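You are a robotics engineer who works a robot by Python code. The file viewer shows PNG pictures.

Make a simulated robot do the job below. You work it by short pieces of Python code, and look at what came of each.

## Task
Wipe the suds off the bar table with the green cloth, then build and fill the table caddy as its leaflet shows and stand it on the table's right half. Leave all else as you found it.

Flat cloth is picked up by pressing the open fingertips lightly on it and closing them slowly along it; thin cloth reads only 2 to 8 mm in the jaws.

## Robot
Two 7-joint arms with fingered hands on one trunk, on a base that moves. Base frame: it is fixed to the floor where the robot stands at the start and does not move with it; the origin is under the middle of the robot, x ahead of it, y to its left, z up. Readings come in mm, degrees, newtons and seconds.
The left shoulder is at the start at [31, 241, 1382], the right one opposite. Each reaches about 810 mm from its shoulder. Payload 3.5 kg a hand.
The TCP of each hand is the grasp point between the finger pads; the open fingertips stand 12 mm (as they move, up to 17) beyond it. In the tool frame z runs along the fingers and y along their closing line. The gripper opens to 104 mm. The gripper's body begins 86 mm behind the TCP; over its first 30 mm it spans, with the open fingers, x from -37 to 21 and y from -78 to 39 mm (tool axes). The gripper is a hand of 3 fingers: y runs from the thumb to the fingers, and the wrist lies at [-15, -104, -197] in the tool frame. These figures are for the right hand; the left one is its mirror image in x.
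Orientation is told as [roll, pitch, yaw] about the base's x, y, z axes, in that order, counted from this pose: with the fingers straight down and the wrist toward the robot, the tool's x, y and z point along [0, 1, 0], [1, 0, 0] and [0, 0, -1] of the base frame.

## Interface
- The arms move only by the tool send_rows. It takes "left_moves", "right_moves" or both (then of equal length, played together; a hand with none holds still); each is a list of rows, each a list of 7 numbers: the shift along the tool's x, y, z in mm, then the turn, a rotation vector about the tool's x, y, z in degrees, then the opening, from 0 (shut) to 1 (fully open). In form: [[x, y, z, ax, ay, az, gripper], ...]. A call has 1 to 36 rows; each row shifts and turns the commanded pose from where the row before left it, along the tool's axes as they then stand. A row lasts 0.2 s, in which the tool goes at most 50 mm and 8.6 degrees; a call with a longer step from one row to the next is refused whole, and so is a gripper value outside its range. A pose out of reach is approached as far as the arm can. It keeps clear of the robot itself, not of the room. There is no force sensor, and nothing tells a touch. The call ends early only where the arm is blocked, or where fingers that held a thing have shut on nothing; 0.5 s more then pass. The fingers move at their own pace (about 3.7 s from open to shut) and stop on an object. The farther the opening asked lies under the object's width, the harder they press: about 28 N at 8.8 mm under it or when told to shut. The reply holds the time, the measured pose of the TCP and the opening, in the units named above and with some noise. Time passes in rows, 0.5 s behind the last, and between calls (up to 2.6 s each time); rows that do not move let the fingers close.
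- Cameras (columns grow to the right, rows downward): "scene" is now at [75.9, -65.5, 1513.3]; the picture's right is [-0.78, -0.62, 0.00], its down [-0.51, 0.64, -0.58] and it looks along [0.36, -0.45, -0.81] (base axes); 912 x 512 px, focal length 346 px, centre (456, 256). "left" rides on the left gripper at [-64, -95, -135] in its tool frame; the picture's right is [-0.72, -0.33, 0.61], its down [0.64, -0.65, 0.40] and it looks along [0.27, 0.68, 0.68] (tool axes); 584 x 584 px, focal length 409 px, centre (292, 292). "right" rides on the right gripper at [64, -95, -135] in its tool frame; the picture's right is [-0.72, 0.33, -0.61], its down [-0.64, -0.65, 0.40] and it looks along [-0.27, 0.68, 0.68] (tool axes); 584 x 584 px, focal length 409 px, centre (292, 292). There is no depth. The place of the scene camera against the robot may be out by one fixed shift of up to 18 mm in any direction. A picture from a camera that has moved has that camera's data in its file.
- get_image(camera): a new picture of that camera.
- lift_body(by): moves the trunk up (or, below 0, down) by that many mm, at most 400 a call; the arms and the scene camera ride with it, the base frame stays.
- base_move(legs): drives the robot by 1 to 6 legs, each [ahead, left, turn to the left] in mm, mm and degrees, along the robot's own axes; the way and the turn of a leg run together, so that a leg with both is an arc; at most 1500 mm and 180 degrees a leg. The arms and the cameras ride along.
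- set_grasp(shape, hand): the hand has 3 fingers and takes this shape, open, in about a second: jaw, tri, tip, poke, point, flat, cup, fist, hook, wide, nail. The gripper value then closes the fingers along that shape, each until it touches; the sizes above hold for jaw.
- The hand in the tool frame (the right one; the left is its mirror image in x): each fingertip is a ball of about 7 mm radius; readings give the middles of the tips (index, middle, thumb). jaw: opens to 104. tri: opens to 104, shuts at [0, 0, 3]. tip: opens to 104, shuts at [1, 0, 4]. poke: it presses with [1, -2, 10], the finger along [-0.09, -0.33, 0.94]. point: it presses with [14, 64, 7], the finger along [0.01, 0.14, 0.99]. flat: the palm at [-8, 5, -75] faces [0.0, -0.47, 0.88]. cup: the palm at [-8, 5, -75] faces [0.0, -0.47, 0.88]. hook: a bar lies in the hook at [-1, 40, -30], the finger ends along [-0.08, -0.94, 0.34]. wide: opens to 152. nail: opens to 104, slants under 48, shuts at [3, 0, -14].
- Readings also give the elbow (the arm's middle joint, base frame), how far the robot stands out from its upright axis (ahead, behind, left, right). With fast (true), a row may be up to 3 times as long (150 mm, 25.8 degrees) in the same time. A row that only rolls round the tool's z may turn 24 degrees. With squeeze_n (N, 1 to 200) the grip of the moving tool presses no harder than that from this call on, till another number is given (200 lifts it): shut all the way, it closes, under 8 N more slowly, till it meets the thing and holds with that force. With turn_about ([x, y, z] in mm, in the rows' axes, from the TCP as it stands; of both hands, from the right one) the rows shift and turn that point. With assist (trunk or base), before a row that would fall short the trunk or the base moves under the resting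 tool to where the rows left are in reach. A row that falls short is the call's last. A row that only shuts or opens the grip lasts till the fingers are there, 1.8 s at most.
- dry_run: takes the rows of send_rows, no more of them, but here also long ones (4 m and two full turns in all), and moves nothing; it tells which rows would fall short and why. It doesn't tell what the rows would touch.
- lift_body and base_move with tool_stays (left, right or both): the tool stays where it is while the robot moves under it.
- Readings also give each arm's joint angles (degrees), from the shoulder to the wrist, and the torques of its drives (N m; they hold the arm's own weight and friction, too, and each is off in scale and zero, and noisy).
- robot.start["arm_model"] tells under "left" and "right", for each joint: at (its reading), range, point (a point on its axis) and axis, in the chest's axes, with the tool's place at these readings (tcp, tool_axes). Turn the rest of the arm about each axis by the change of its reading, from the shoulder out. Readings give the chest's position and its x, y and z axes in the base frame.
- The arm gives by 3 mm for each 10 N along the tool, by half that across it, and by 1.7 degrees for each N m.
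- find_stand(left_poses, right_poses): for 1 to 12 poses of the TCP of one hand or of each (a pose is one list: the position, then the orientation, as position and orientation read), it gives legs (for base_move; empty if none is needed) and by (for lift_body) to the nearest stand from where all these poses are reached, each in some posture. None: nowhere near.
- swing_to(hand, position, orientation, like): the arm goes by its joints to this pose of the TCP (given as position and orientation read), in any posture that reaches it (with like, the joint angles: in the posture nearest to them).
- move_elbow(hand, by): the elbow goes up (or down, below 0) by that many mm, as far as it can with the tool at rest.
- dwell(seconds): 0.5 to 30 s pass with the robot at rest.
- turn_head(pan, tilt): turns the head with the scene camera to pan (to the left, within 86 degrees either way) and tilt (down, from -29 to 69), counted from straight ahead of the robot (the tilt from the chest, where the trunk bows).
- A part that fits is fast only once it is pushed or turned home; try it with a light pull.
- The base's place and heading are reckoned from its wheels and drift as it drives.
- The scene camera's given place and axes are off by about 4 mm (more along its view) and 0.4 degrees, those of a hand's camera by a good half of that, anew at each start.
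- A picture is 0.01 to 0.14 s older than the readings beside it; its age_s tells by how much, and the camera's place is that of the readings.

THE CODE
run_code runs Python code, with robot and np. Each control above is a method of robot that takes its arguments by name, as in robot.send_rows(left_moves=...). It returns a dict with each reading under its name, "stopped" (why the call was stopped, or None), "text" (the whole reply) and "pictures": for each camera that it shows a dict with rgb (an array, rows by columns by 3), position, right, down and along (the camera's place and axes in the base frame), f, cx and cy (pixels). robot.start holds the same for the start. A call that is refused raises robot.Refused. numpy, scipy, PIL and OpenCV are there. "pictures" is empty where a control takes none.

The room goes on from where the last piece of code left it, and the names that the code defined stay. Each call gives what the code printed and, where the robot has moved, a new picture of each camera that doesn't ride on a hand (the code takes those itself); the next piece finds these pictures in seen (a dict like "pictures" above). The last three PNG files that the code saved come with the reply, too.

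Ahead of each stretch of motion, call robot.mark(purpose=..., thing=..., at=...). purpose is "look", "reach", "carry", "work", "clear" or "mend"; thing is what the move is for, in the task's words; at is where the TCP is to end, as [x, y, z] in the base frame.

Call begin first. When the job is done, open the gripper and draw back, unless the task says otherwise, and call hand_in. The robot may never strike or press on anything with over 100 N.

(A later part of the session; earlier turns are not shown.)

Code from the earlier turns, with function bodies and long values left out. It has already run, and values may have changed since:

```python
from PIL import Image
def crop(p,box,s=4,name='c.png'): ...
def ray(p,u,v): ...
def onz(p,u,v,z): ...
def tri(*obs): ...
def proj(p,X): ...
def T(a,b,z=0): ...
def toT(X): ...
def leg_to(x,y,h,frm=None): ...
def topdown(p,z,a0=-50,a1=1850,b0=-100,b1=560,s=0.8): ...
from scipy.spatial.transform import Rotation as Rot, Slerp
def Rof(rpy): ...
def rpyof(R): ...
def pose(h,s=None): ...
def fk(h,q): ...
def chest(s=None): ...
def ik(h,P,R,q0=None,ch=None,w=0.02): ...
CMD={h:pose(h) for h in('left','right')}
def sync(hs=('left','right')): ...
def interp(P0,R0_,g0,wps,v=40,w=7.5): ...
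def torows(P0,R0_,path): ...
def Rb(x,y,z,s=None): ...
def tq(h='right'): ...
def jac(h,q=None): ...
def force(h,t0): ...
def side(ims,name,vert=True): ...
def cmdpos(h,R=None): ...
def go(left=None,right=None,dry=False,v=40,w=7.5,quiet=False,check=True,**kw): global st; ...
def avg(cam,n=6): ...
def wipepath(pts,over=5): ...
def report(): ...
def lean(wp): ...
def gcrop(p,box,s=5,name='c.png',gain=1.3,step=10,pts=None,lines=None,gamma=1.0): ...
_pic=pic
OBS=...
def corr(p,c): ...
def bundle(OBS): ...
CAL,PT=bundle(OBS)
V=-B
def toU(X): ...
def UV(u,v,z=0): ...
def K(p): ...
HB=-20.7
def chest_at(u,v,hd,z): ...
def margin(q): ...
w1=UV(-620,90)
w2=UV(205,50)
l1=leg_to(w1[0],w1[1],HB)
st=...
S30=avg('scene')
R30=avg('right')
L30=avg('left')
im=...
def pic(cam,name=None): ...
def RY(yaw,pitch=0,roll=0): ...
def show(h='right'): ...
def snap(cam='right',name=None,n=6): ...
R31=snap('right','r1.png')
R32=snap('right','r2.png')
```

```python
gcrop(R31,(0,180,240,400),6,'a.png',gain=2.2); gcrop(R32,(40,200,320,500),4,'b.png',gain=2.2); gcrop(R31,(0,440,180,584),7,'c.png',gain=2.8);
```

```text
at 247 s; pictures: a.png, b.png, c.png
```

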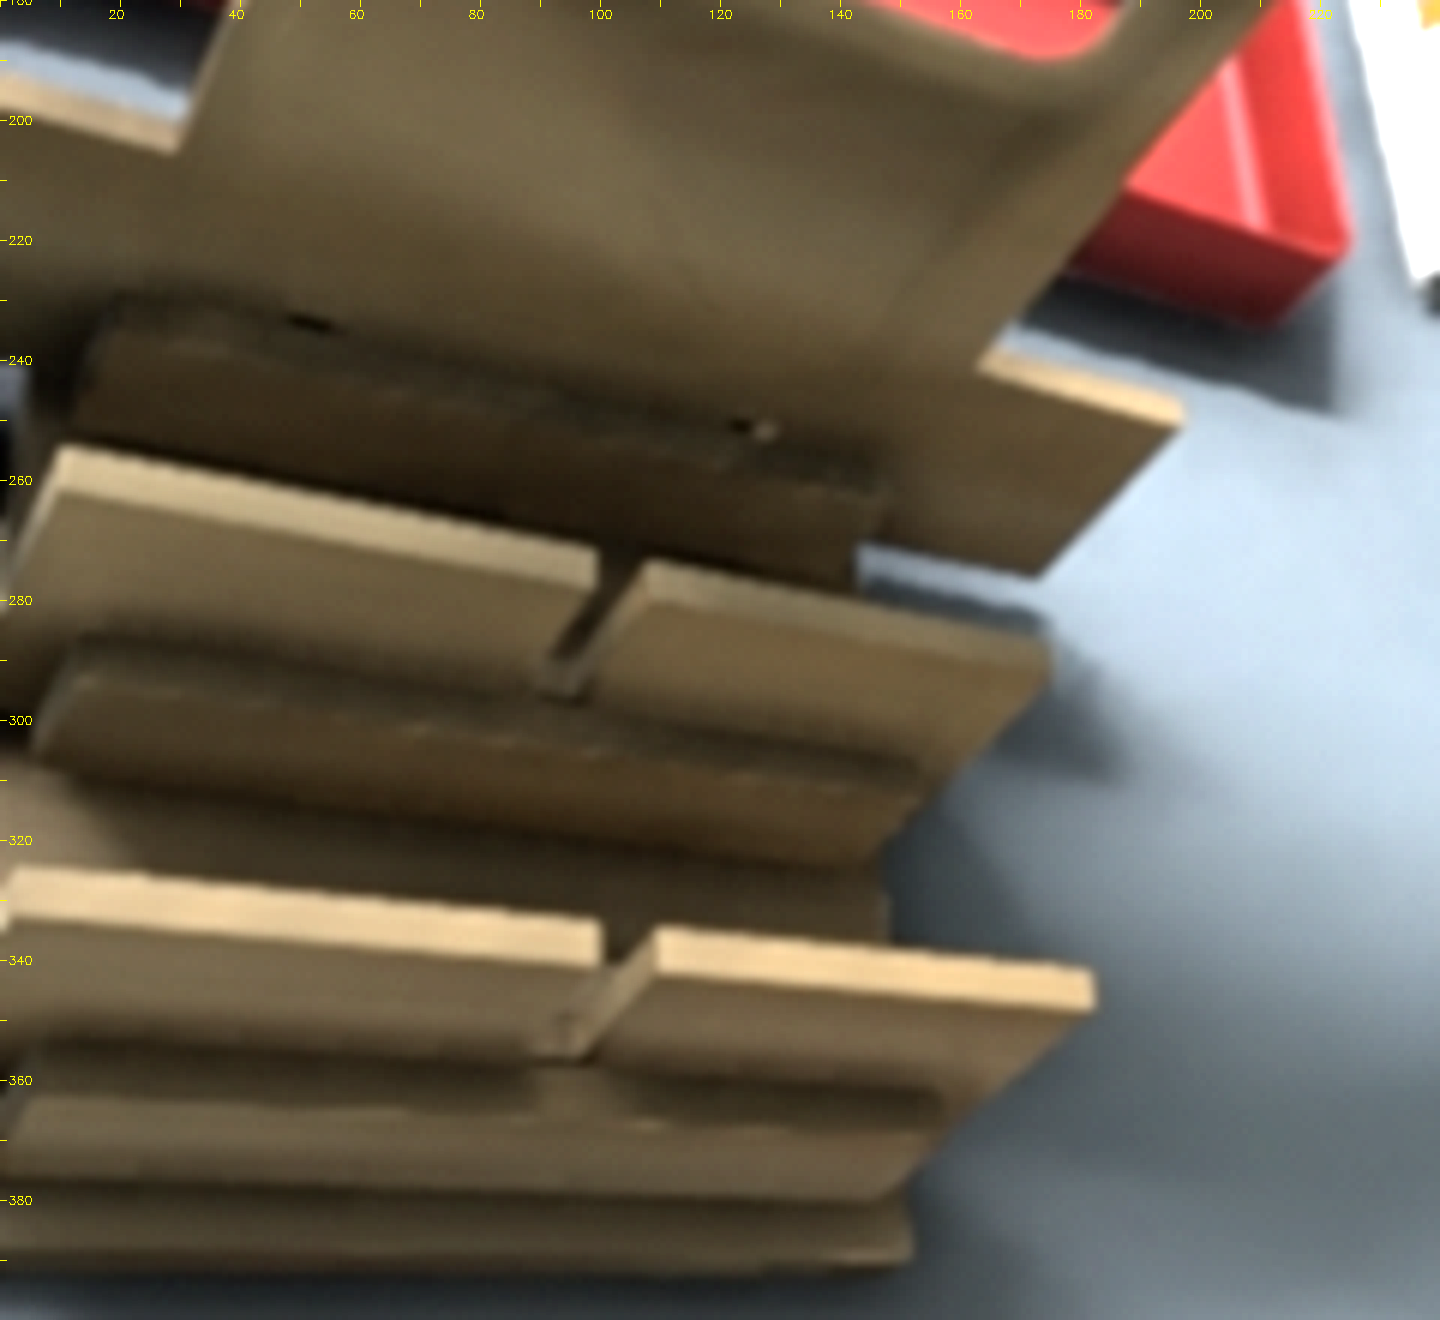

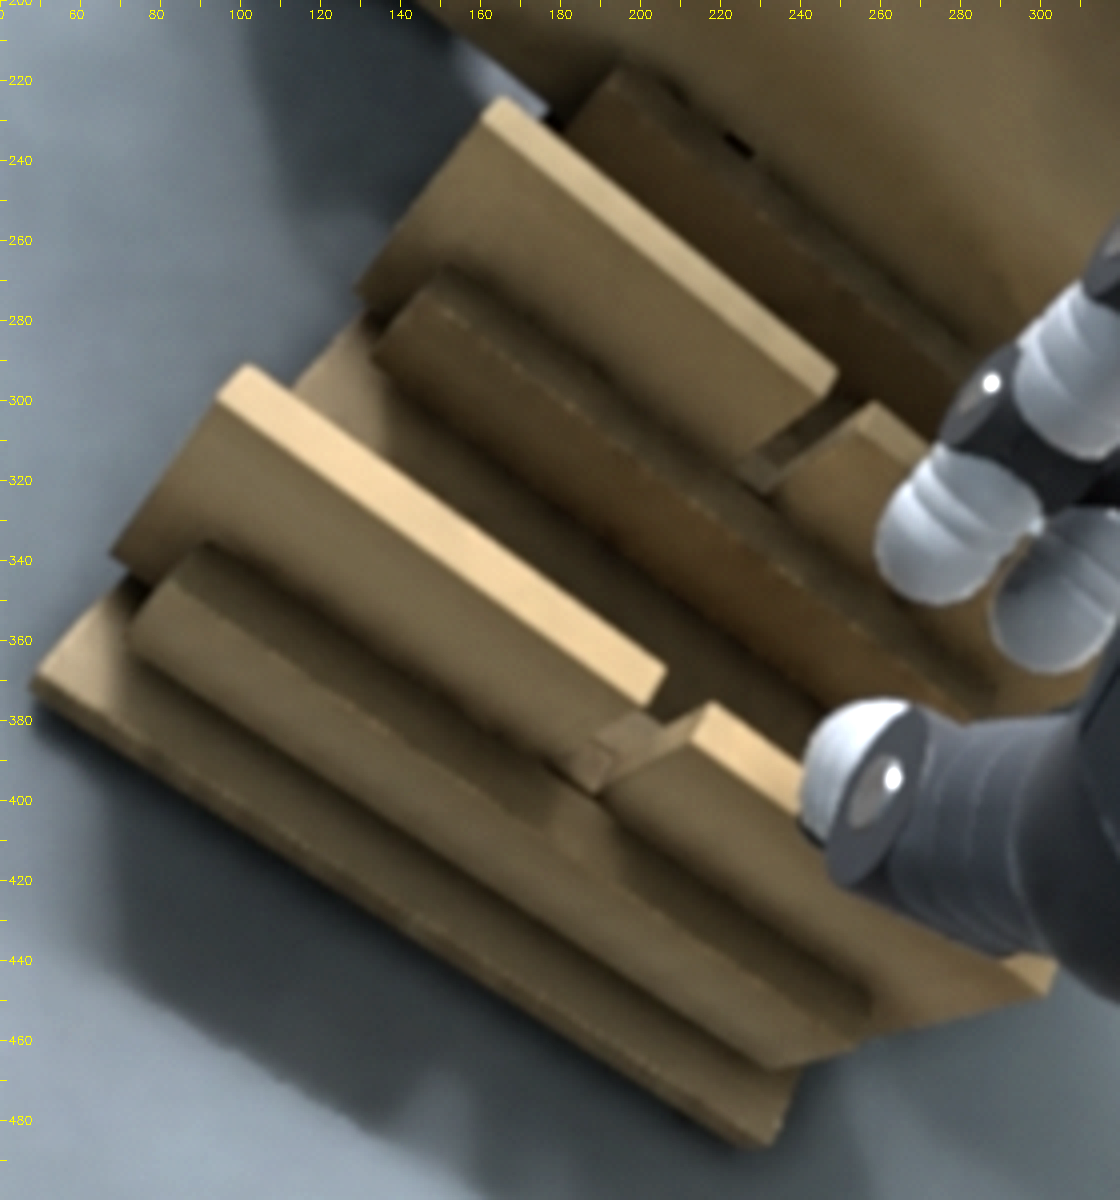

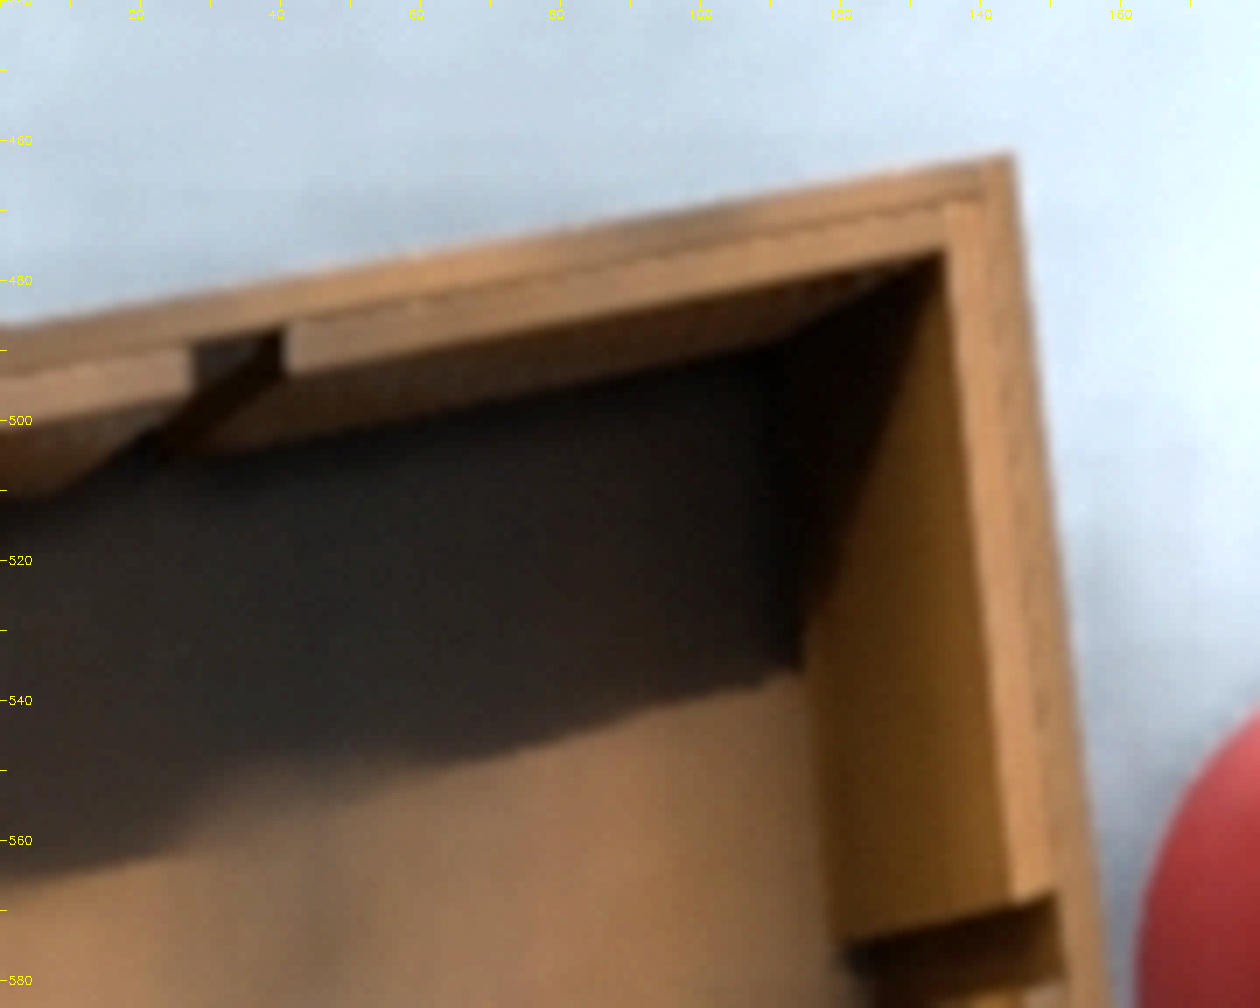

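```python
for p in (R31,R32): p['cam']='right'
OB2={'D1nl':[(R31,2.2,324.7),(R32,101.7,290.7)],'D1nr':[(R31,1.7,333),(R32,94,299.3)],
'D1snl':[(R31,100,333.7),(R32,206.7,367.7)],'D1snr':[(R31,100.3,341.2),(R32,201.5,376.8)],
'D1sfl':[(R31,109.2,334.4),(R32,218,375.3)],'D1sfr':[(R31,109.7,341.7),(R32,212.5,385)],
'D1fr':[(R31,182.7,348.3),(R32,301.3,449),(S30,368.3,340)],'D1sb':[(R31,97.5,356.3),(R32,189.3,398.5)],
'D2nl':[(R31,10.3,254),(R32,165.3,223.7)],'D2nr':[(R31,9.8,261.2),(R32,160.3,229.3)],
'D2snl':[(R31,99.7,271.7),(R32,249.5,293)],'D2snr':[(R31,99.8,278.2),(R32,245.7,299.7)],
'D2sfl':[(R31,107.5,273.2),(R32,258.7,300.3)],'D2sfr':[(R31,107.7,279.7),(R32,255,306.7)],'D2sb':[(R31,96.3,296.3),(R32,231,323.7)],
'rackfr':[(R31,152,390),(R32,233,486.7)],'Hsh':[(R31,29.7,205.6),(R32,217,191)],
'salt2':[(R32,178.3,76.3),(S30,327.2,448.8)],'leaf2':[(R31,259,336),(R32,402.5,489),(S30,331.5,319)],'boxfl':[(R31,144.8,461.6),(S30,411.5,336.3)]}
CAL2,PT2=bundle({**OBS,**OB2})
with np.printoptions(precision=2): print(CAL2)
for n in OB2: print(n,toU(PT2[n]),toU(tri(*OB2[n][:2])[0]),tri(*OB2[n][:2])[1])
P,R=pose('right'); tips=[P+R@t for t in st['right_fingertips']]
print([proj(R32,t) for t in tips],[proj(corr(R32,CAL2['right']),t) for t in tips])
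gcrop(corr(R32,CAL2['right']),(220,280,340,440),6,'a.png',gain=1.8,pts=tips); gcrop(R32,(80,30,460,260),4,'b.png',gain=2.2); gcrop(R31,(0,80,240,280),6,'c.png',gain=2.2);
```

```text
rms px 0.22248005435049226
{'left': array([ 0.26,  1.43, -0.76, -0.16,  0.07, -0.04]), 'right': array([ 1.59,  0.57, -0.98, -0.13,  0.08,  0.05]), 'scene': array([  1.65,   1.23,   5.29,   0.02,  -0.16,  -0.19,   5.7 ,   4.92,
       -11.13])}
D1nl [609.8 -27.6 861.3] [608.2 -27.5 861.8] [0.5, 0.5]
D1nr [610.  -33.5 861.7] [608.5 -33.6 862.6] [0.3, 0.3]
D1snl [670.2 -25.8 860.6] [668.6 -24.9 860.1] [0.7, 0.7]
D1snr [669.4 -33.3 863.9] [667.4 -33.  864.5] [0.5, 0.5]
D1sfl [678.1 -23.7 857.6] [676.6 -22.5 856.3] [0.6, 0.6]
D1sfr [676.9 -31.9 861.5] [675.  -31.3 861.7] [0.6, 0.6]
D1fr [734.1 -33.1 866. ] [750.8 -16.4 835.8] [0.2, 0.2]
D1sb [676.7 -33.6 838.3] [673.4 -34.9 842.8] [0.6, 0.6]
D2nl [608.7  28.2 860.5] [607.1  29.5 859.2] [0.8, 0.8]
D2nr [609.   21.6 861.8] [607.3  22.5 860.8] [0.5, 0.5]
D2snl [668.9  28.5 861.8] [668.1  31.9 858. ] [0.7, 0.7]
D2snr [668.5  21.2 863.7] [667.7  24.4 859.9] [0.6, 0.6]
D2sfl [676.7  31.6 858.5] [676.1  35.3 854.2] [0.3, 0.3]
D2sfr [675.5  22.7 862.2] [674.9  26.3 857.9] [0.2, 0.2]
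D2sb [674.9  19.9 838.9] [673.9  22.8 835.4] [0.5, 0.5]
rackfr [740.  -43.9 797.9] [721.6 -54.8 830.6] [0.0, 0.0]
Hsh [616.8  78.1 859.5] [615.1  80.1 857.5] [0.7, 0.7]
salt2 [558.5  95.9 888.4] [557.6  95.1 888.5] [0.8, 0.8]
leaf2 [870.3  21.5 811.4] [874.8  27.3 803.8] [0.7, 0.7]
boxfl [ 701.5 -117.9  858.5] [ 690.3 -120.5  879.2] [0.1, 0.1]
[array([276.4, 336.3]), array([303.1, 357.1]), array([262.4, 404.2])] [array([272.5, 333.9]), array([299.1, 354.6]), array([258.1, 401.2])]
at 247 s; pictures: a.png, b.png, c.png
```

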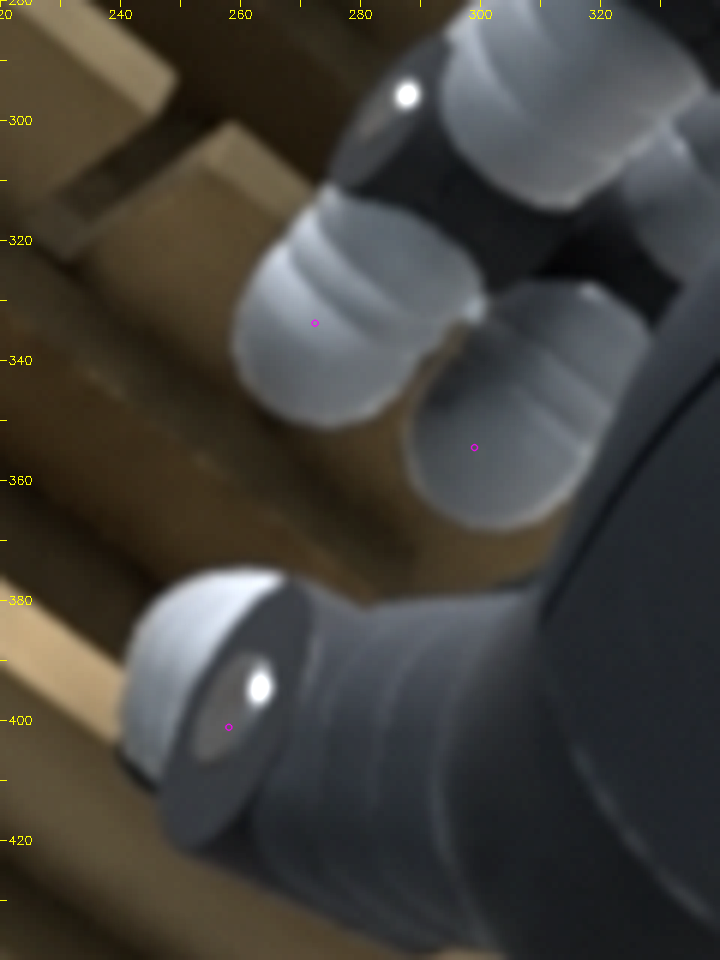

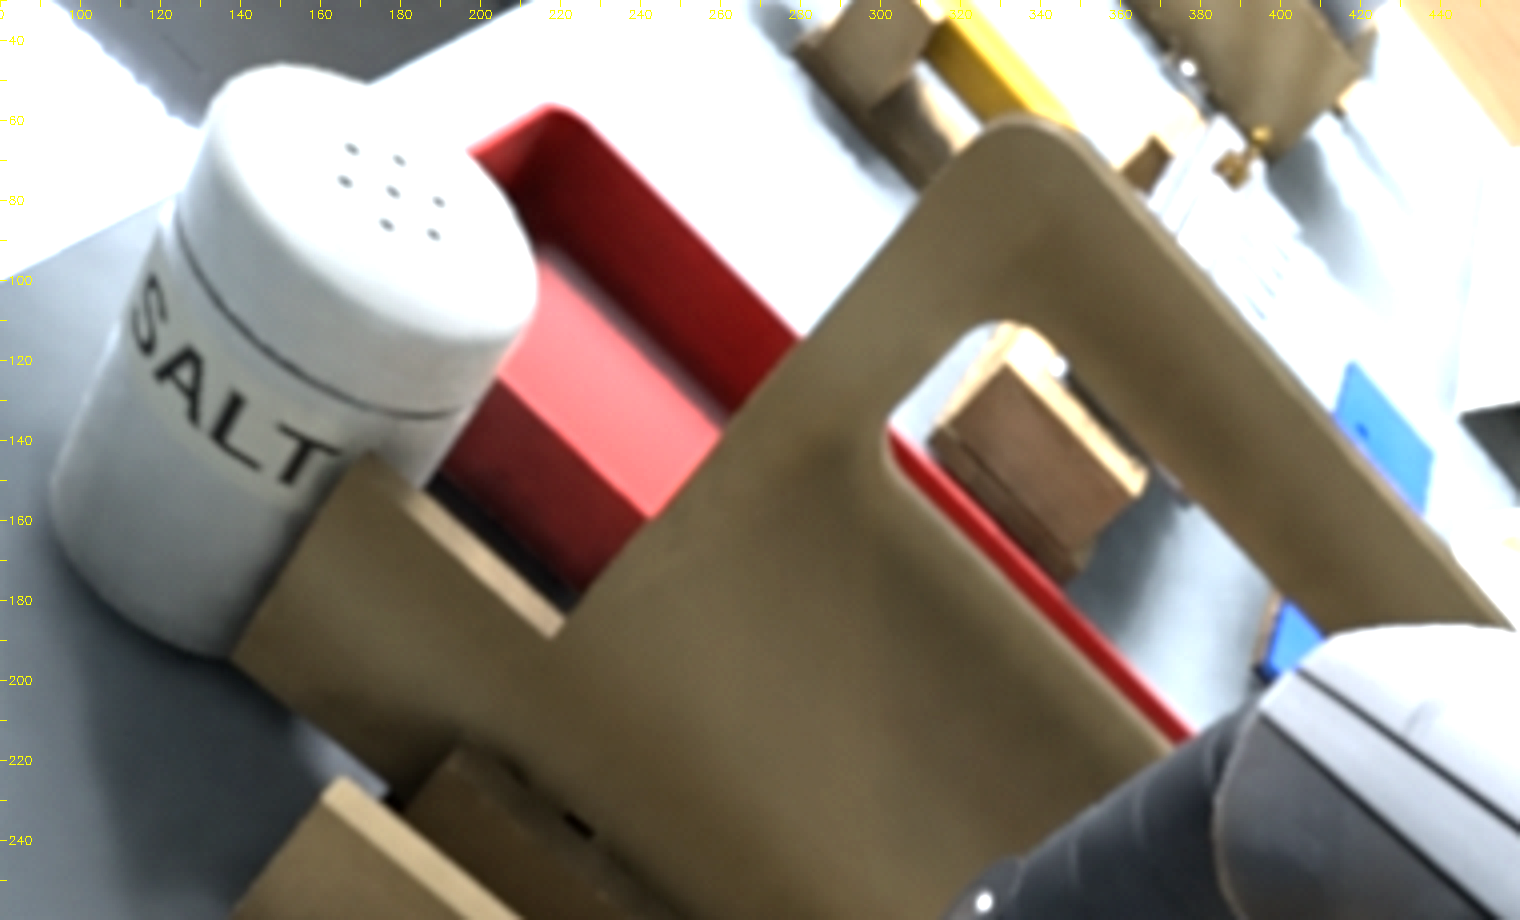

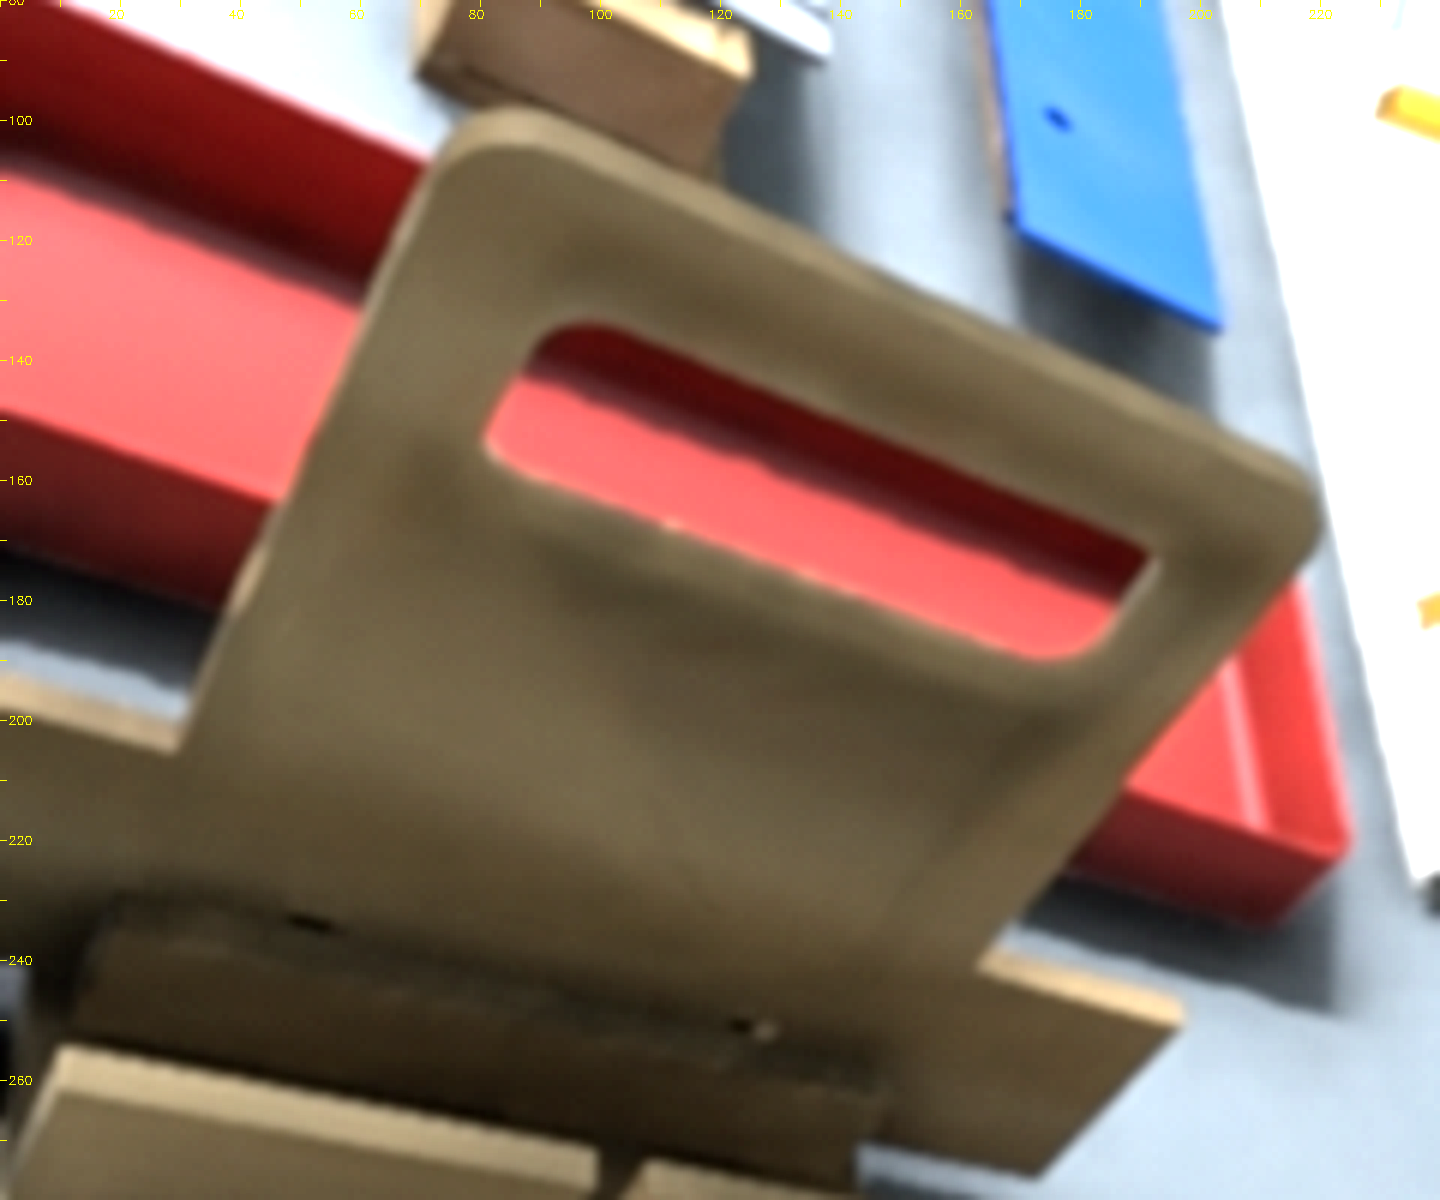

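```python
CAL=CAL2
def onplane(p,u,v,n,d):
    o,r=ray(p,u,v); return o+r*(d-o@n)/(r@n)
for n in OB2:
    if n[0]=='D' and 'sb' not in n: print(n,[toU(onz(K(p),u,v,862))[:2] for p,u,v in OB2[n]])
print('D1fl',toU(onz(K(R31),182,341.8,862)),'D2f',toU(onz(K(R31),174.5,286.7,862)),toU(onz(K(R31),175.3,292.3,862)))
print('D1 bottom',toU(onplane(K(R32),67.3,338.3,V,-33.7)),'slot bottom',toU(onplane(K(R32),189.3,398.5,V,-32.4)),'D2 bottom',toU(onplane(K(R32),128.3,272.5,V,21.5)))
print('H sh',[toU(onz(K(p),u,v,862)) for p,u,v in [(R31,29.7,205.6),(R32,218,190),(R31,163,241.8),(R31,197.5,251.3),(R32,168.5,145.5)]])
for n,p,u,v in [('bot far',R31,173.3,276.4),('bot near',R32,137.5,194.5),('top',R31,130,119.5),('top',R31,200,154),('holetop',R31,140,149.5),('holebot',R31,130,179),('holetop',R32,365,141),('slot1',R31,48,232),('slot1',R31,56,233.5),('slot2',R31,122,250),('slot2',R31,129.5,251),('slot1',R32,222,232),('slot1',R32,229,237.5)]:
    print(n,toU(onplane(K(p),u,v,V,76.8)))
for z in (853,856,859): print(z,[toU(onz(K(R31),u,v,z))[:2] for u,v in [(144.8,461.6),(135,475.5),(27.3,489),(40.8,486.3),(41,493.3),(27.4,496.3),(144.3,568.5),(150.7,567),(151.7,580.5),(0,487)]],[toU(onz(K(S30),u,v,z))[:2] for u,v in [(411.5,336.3),(481.3,298.5),(518,336.3),(444.3,384.3)]])
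```

```text
D1nl [array([609.6, -28.1]), array([609.8, -27.9])]
D1nr [array([609.9, -33.9]), array([610. , -33.5])]
D1snl [array([669.7, -26.4]), array([669.8, -26.7])]
D1snr [array([670. , -32.4]), array([669.9, -32.2])]
D1sfl [array([676.4, -26. ]), array([676.7, -26.3])]
D1sfr [array([676.7, -32. ]), array([676.7, -32.2])]
D1fr [array([736.8, -31. ]), array([736.6, -30.9]), array([736.7, -33.4])]
D2nl [array([608.6,  27.5]), array([608.8,  26.7])]
D2nr [array([608.9,  21.4]), array([609. ,  21.4])]
D2snl [array([669. ,  28.7]), array([668.7,  28.3])]
D2snr [array([669.1,  22.5]), array([668.8,  22.5])]
D2sfl [array([675.1,  28.8]), array([675.7,  28.6])]
D2sfr [array([675.2,  22.6]), array([675.7,  23. ])]
D1fl [736.7 -25.  862. ] D2f [734.4  29.7 862. ] [734.7  23.8 862. ]
D1 bottom [610.7 -33.7 811.8] slot bottom [677.4 -32.4 835.8] D2 bottom [609.7  21.5 810.7]
H sh [array([616.5,  76.2, 862. ]), array([616.8,  76.3, 862. ]), array([726.5,  78.4, 862. ]), array([764.,  79., 862.]), array([578.4,  75.6, 862. ])]
bot far [761.9  76.8 815.1]
bot near [578.2  76.8 808.7]
top [647.6  76.8 971.8]
top [701.6  76.8 970.7]
holetop [663.3  76.8 952.3]
holebot [668.7  76.8 922.7]
holetop [655.3  76.8 952.2]
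slot1 [636.3  76.8 835.6]
slot1 [642.1  76.8 836.3]
slot2 [697.9  76.8 836.8]
slot2 [704.5  76.8 838.2]
slot1 [636.7  76.8 836.1]
slot1 [642.6  76.8 836.6]
853 [array([ 704.2, -116.8]), array([ 696.9, -125.2]), array([ 633.7, -126. ]), array([ 640.5, -125.4]), array([ 640.9, -129.2]), array([ 634.1, -129.9]), array([ 701.1, -179.7]), array([ 705.2, -179.8]), array([ 705.5, -187. ]), array([ 620.4, -123.4])] [array([ 704.5, -119. ]), array([ 715.9, -308.1]), array([ 588.3, -321.2]), array([ 573.5, -129.5])]
856 [array([ 702.7, -117.4]), array([ 695.6, -125.7]), array([ 633. , -126.5]), array([ 639.8, -125.9]), array([ 640.1, -129.7]), array([ 633.4, -130.4]), array([ 699.7, -179.7]), array([ 703.8, -179.8]), array([ 704.1, -186.9]), array([ 619.8, -123.9])] [array([ 702.6, -118.5]), array([ 714. , -306.7]), array([ 587. , -319.7]), array([ 572.3, -128.9])]
859 [array([ 701.3, -118. ]), array([ 694.2, -126.2]), array([ 632.4, -127.1]), array([ 639. , -126.4]), array([ 639.4, -130.2]), array([ 632.7, -130.9]), array([ 698.3, -179.6]), array([ 702.4, -179.7]), array([ 702.6, -186.8]), array([ 619.3, -124.5])] [array([ 700.8, -117.9]), array([ 712.2, -305.3]), array([ 585.7, -318.2]), array([ 571. , -128.3])]
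at 247 s; pictures: none, as the robot has not moved
```

```python
st=robot.base_move(legs=[[47,5,0]],tool_stays='right'); print(st['stopped'],toU(st['chest position'])); sync(); show()
R33=snap('right'); 
def rect(c,yaw,L=127,H=50,t=6):
    Rz=Rot.from_euler('z',HB+yaw,degrees=True).as_matrix()
    return [c+Rz@[x*L/2,y*t/2,-z*H] for x,y,z in [(-1,-1,0),(-1,1,0),(1,1,0),(1,-1,0),(-1,-1,0),(-1,-1,1),(1,-1,1),(1,-1,0)]]
gcrop(K(R33),(40,200,320,500),4,'b.png',gain=2.2,lines=[rect(UV(673.2,-29.3,862),1.25),rect(UV(672,25.4,862),1.15)]);
```

```text
None [ 242.8   51.9 1384.5]
   right uv [683.5 -31.  900.6] cmd [683.5 -31.  900.6] rpy [ 0.1 -0.2 90.1] elbow [ 487.5 -281.5 1206. ]
at 248 s; pictures: scene, b.png
```

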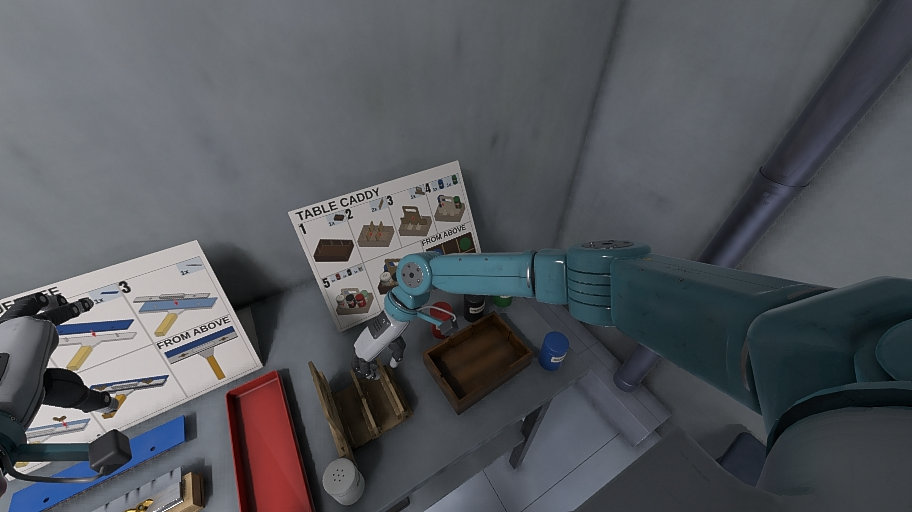

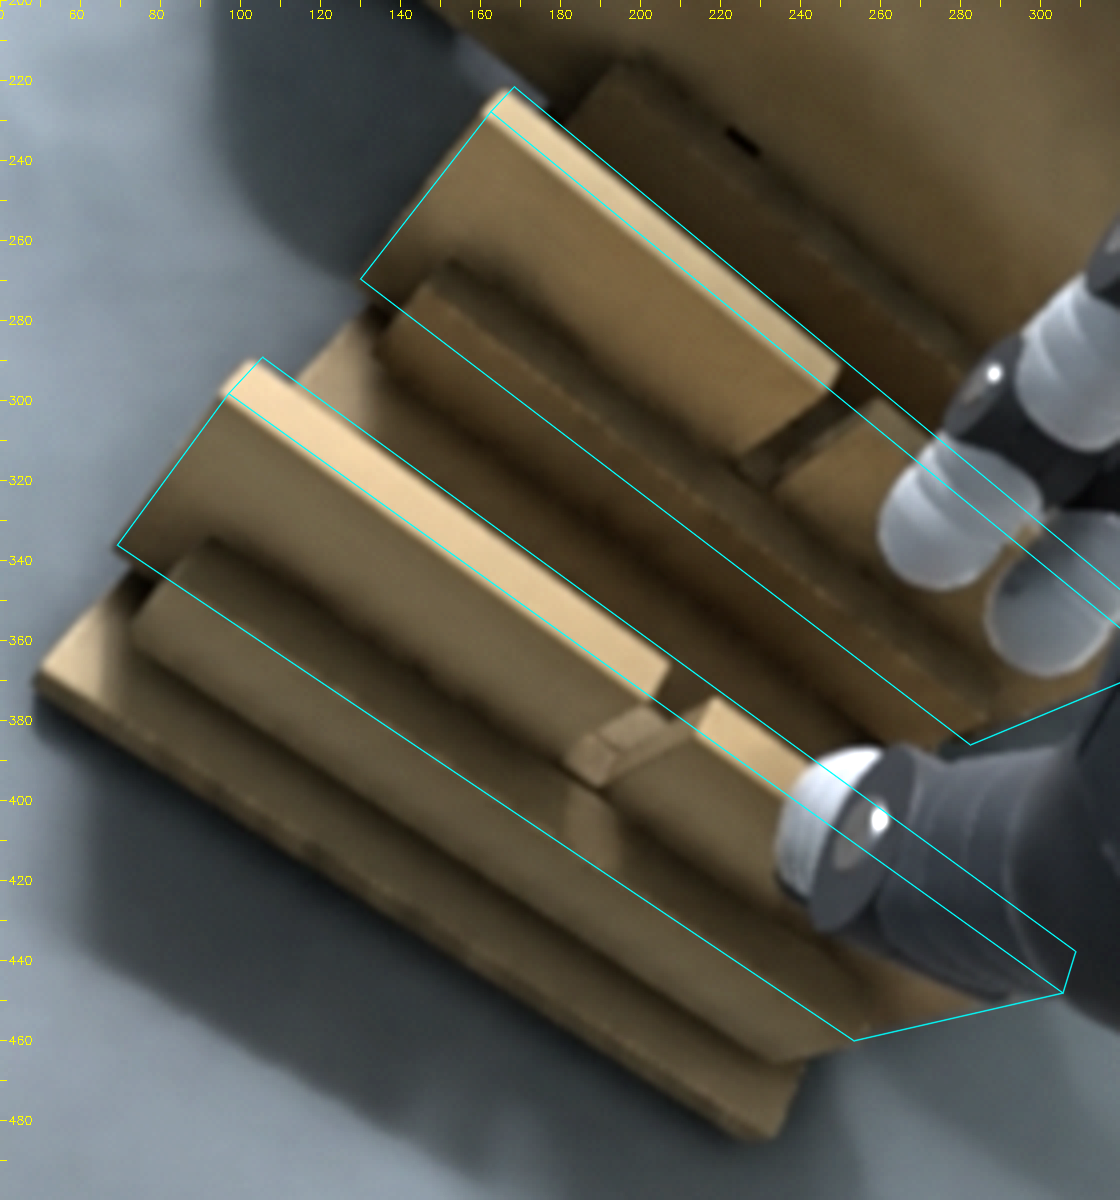

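```python
go(right=[(UV(687,-30,882),RY(91.2),0.2,20),(UV(687.5,-30,854),None,0.16,15)]); show(); tq()
R34=snap('right')
go(right=[(None,None,0.10),(None,None,0.0),(None,None,0.0)]); show(); tq()
R35=snap('right')
side([gcrop(K(p),(80,180,380,500),3,None,gain=2.2,lines=[rect(UV(673,-30.2,862),1.25)]) for p in (R34,R35)],'a.png',False)
```

```text
right pos [ 631.5 -271.4  853.7] err [-1.  -0.3 -0.3] rpy [0.2, -0.2, 70.2] gap 16.3 q [48.5, 15.9, -73.7, 46.7, 98.1, -51.2, -81.6]
   right uv [686.7 -30.7 853.7] cmd [687.5 -30.  854. ] rpy [ 0.2 -0.2 90.9] elbow [ 486.3 -244.9 1189.6]
  tq [12.42, 0.65, 2.95, 2.49, 0.39, 0.06, 0.07] tips [[6.0, 12.7, 3.1], [-10.6, 13.7, 3.8], [0.2, -12.9, 2.8]]
right pos [ 631.9 -271.8  853.9] err [-0.6 -0.7 -0.1] rpy [0.1, -0.2, 70.1] gap 6.9 q [48.5, 15.9, -73.7, 46.9, 98.1, -51.0, -81.5]
   right uv [687.2 -30.9 853.9] cmd [687.5 -30.  854. ] rpy [ 0.1 -0.2 90.8] elbow [ 486.3 -244.9 1189.6]
  tq [11.34, 0.86, 2.96, 2.34, 0.27, -0.18, 0.02] tips [[9.9, 8.4, 3.2], [-10.6, 8.7, 1.6], [2.6, -5.8, 1.6]]
at 251 s; pictures: scene, a.png
```

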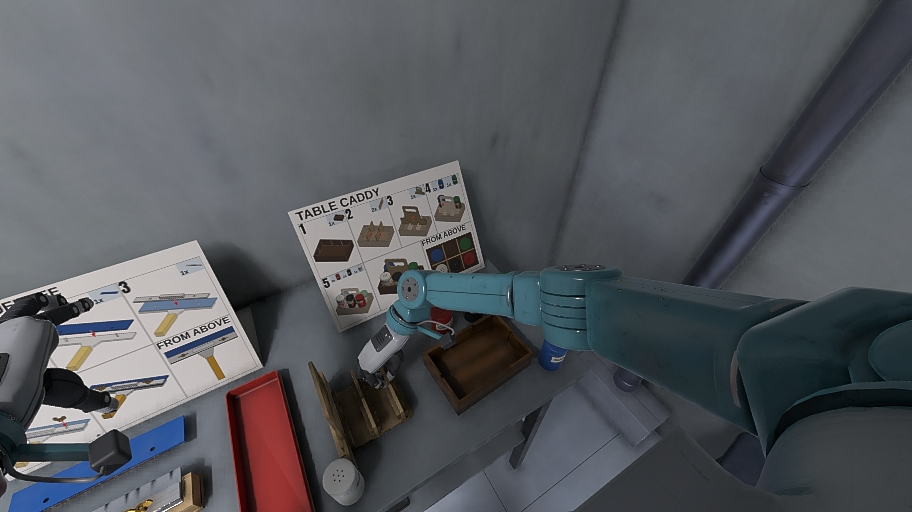

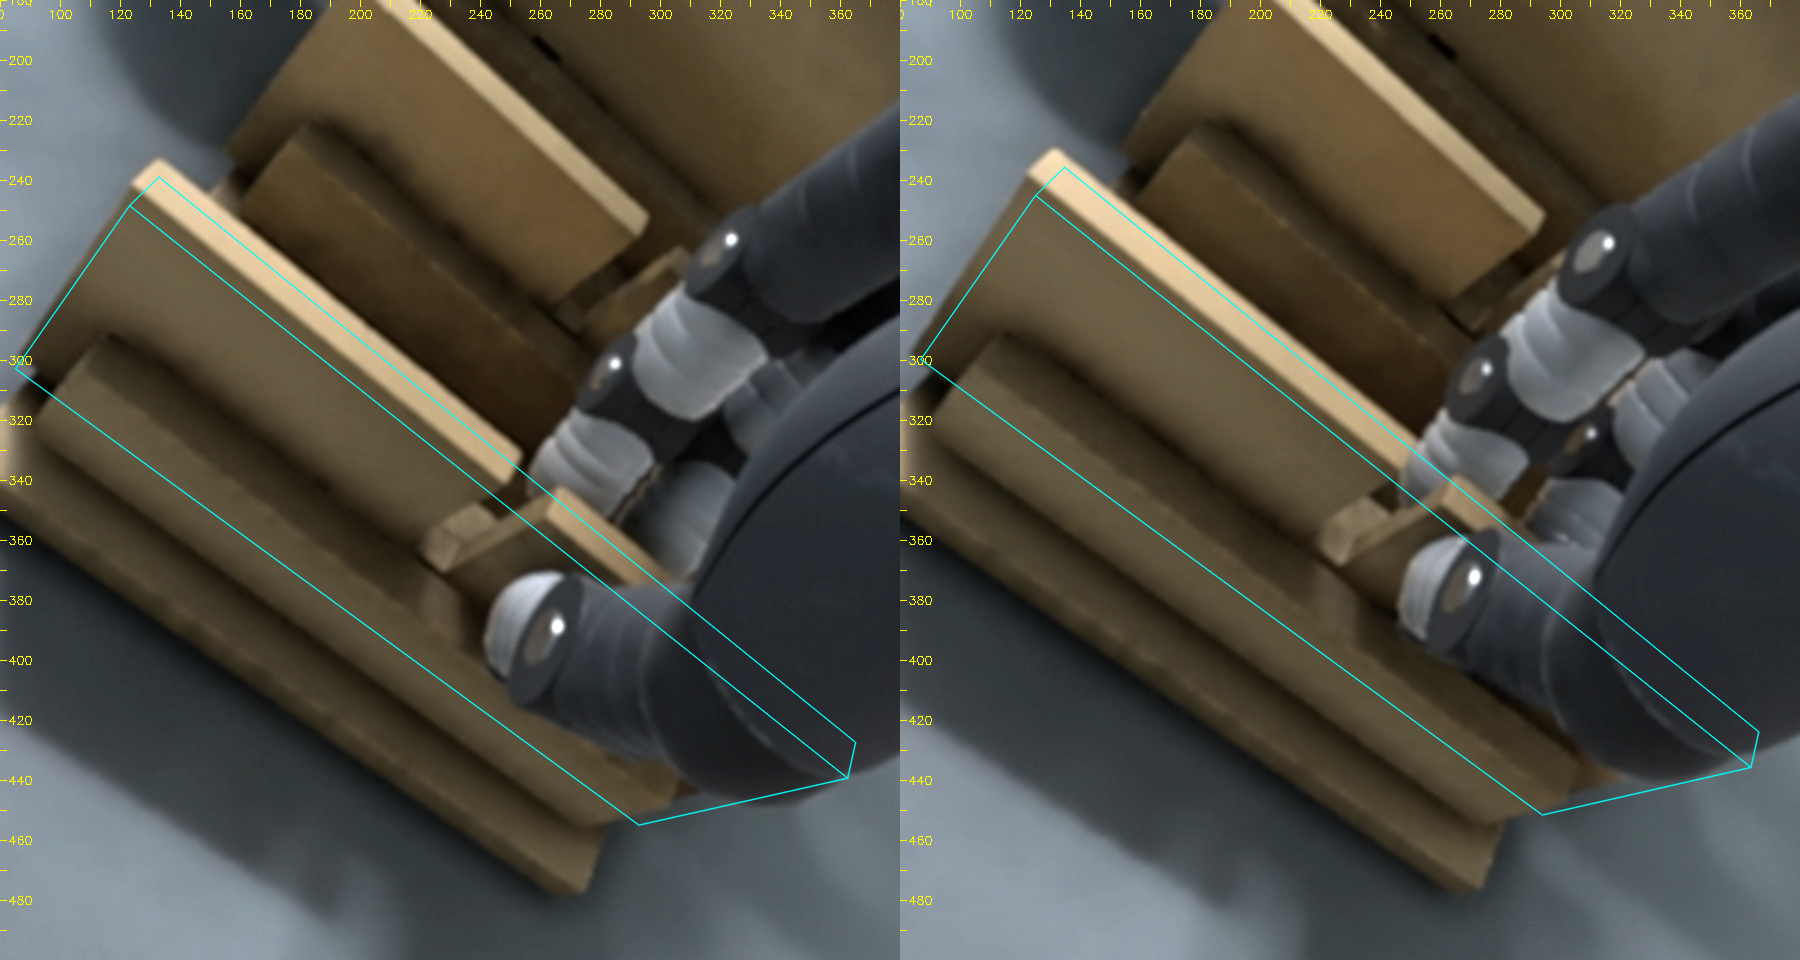

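```python
robot.mark(purpose='carry',thing='first caddy divider',at=UV(658,-250,857).tolist())
go(right=[(UV(687.5,-30,888),None,0,12),(UV(680,-90,925),None,0,30),(UV(657,-249,918),RY(93.9),0,35)]); show(); tq()
R36=snap('right'); S36=snap('scene')
gcrop(K(R36),(0,100,440,584),3,'a.png',gain=2.4); gcrop(K(S36),(400,290,580,430),7,'b.png',gain=1.8);
```

```text
right pos [ 525.6 -464.8  917.6] err [-1.   0.4 -0.4] rpy [0.2, -0.1, 73.3] gap 6.2 q [47.1, 47.2, -67.7, 64.2, 109.1, -65.1, -95.8]
   right uv [ 656.  -249.   917.6] cmd [ 657. -249.  918.] rpy [ 0.2 -0.1 94. ] elbow [ 431.4 -388.2 1233.9]
  tq [11.35, 4.83, 4.39, 1.16, 0.52, -0.22, 0.11] tips [[5.7, 7.9, 3.1], [-11.5, 9.8, 3.4], [1.9, -5.7, 1.1]]
at 254 s; pictures: scene, a.png, b.png
```

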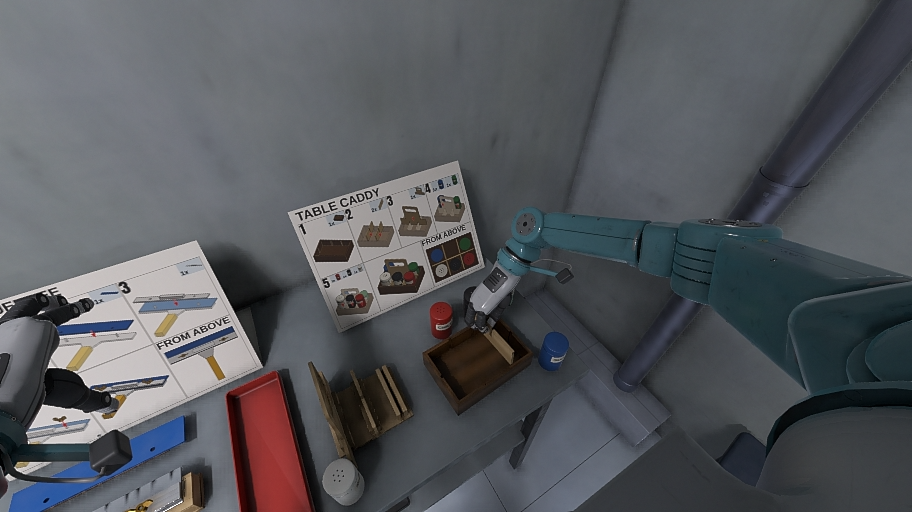

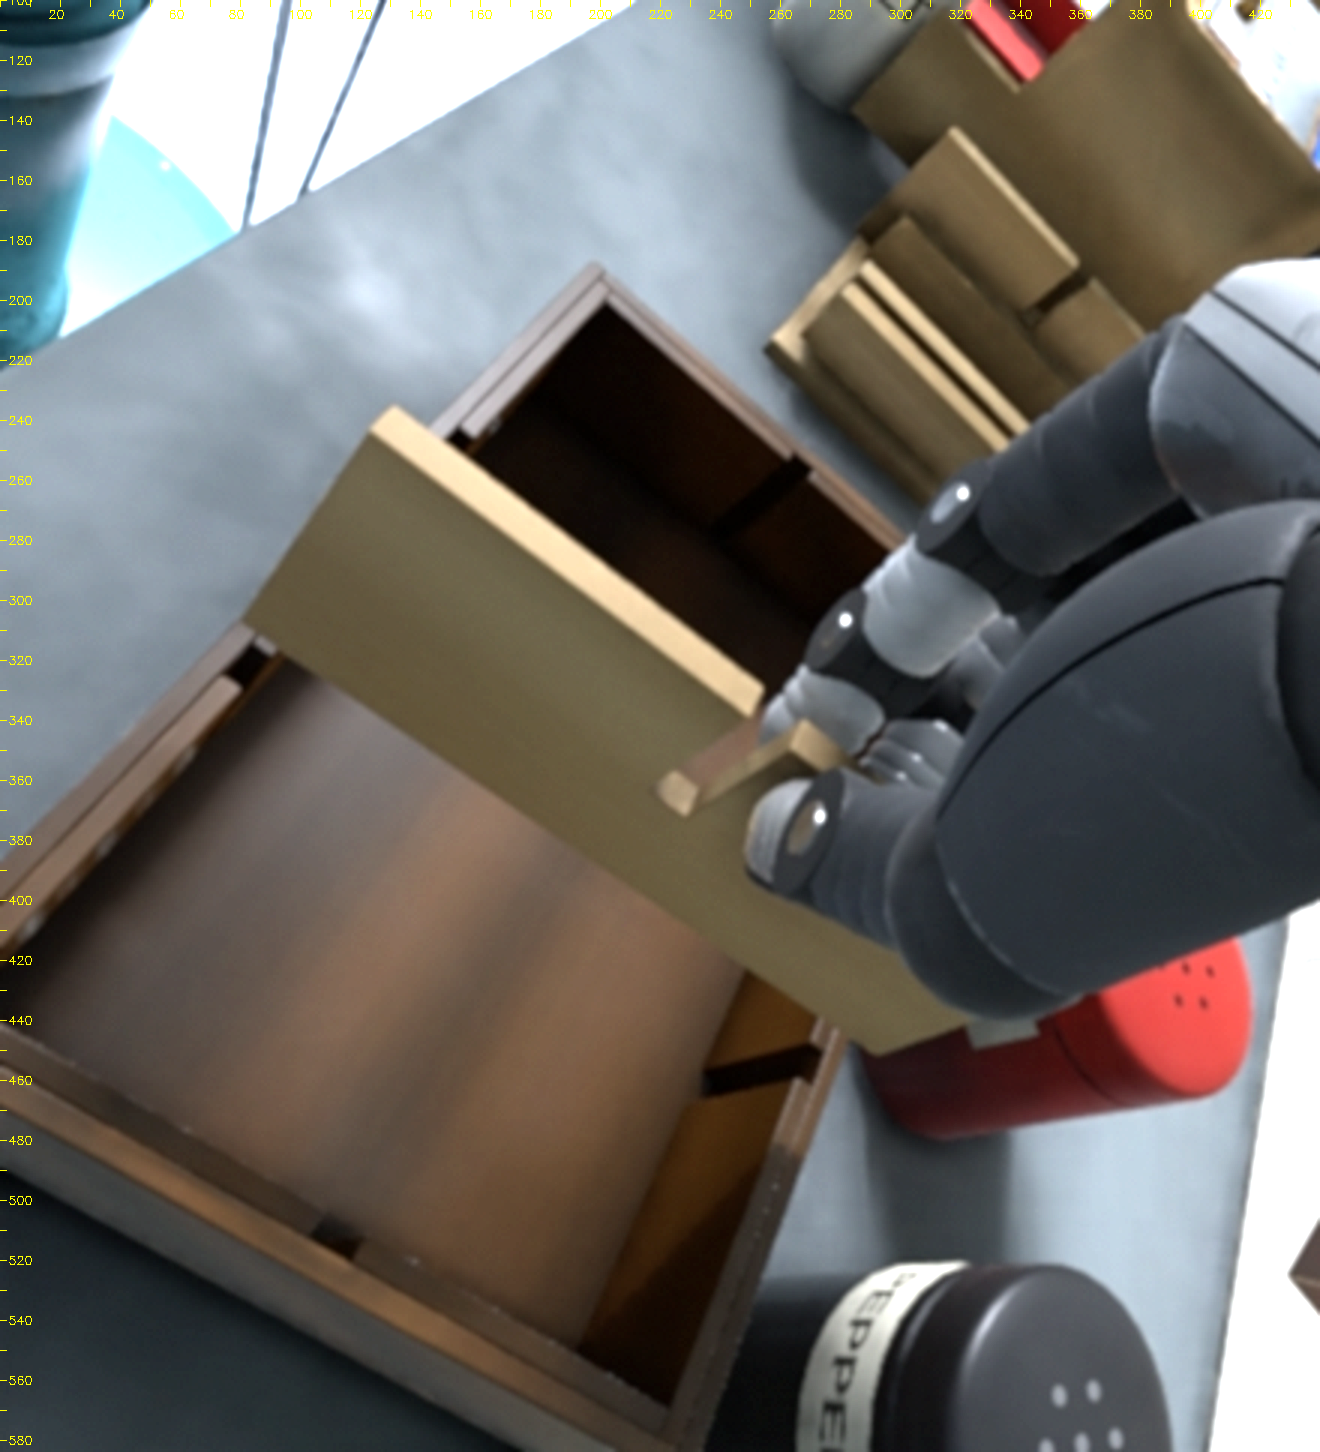

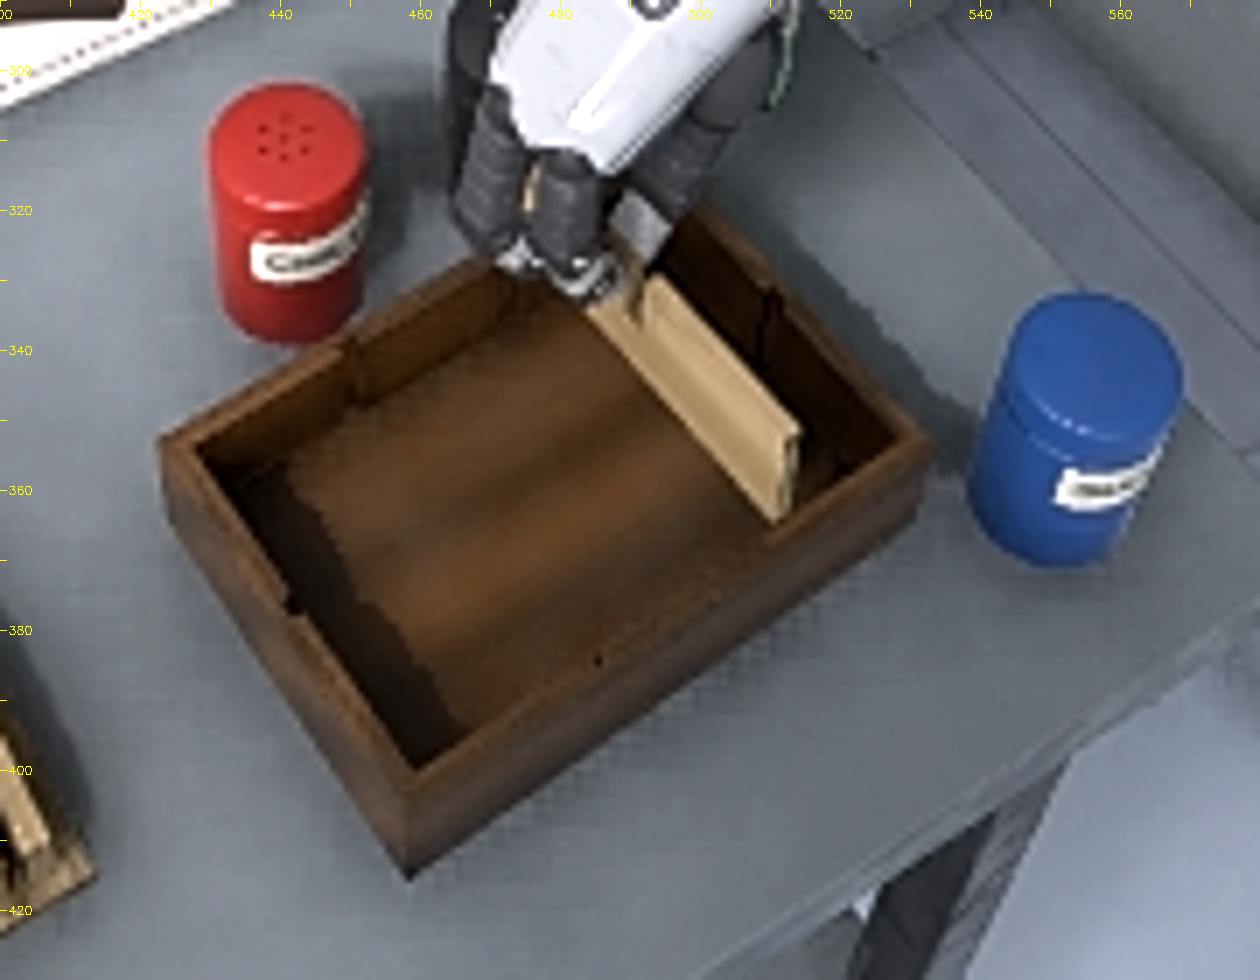

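```python
def tiles(p,cs,name,r=22,s=10,gain=2.6,ncol=4,**kw):
    ims=[gcrop(p,(x-r,y-r,x+r,y+r),s,None,gain=gain,step=5,**kw) for x,y in cs]
    while len(ims)%ncol: ims.append(ims[0]*0)
    side([np.concatenate(ims[i:i+ncol],1) for i in range(0,len(ims),ncol)],name)
tiles(R36,[(82,318),(138,242),(200,196),(266,256),(276,452),(114,514),(224,562),(246,352)],'a.png')
```

```text
at 254 s; pictures: a.png
```

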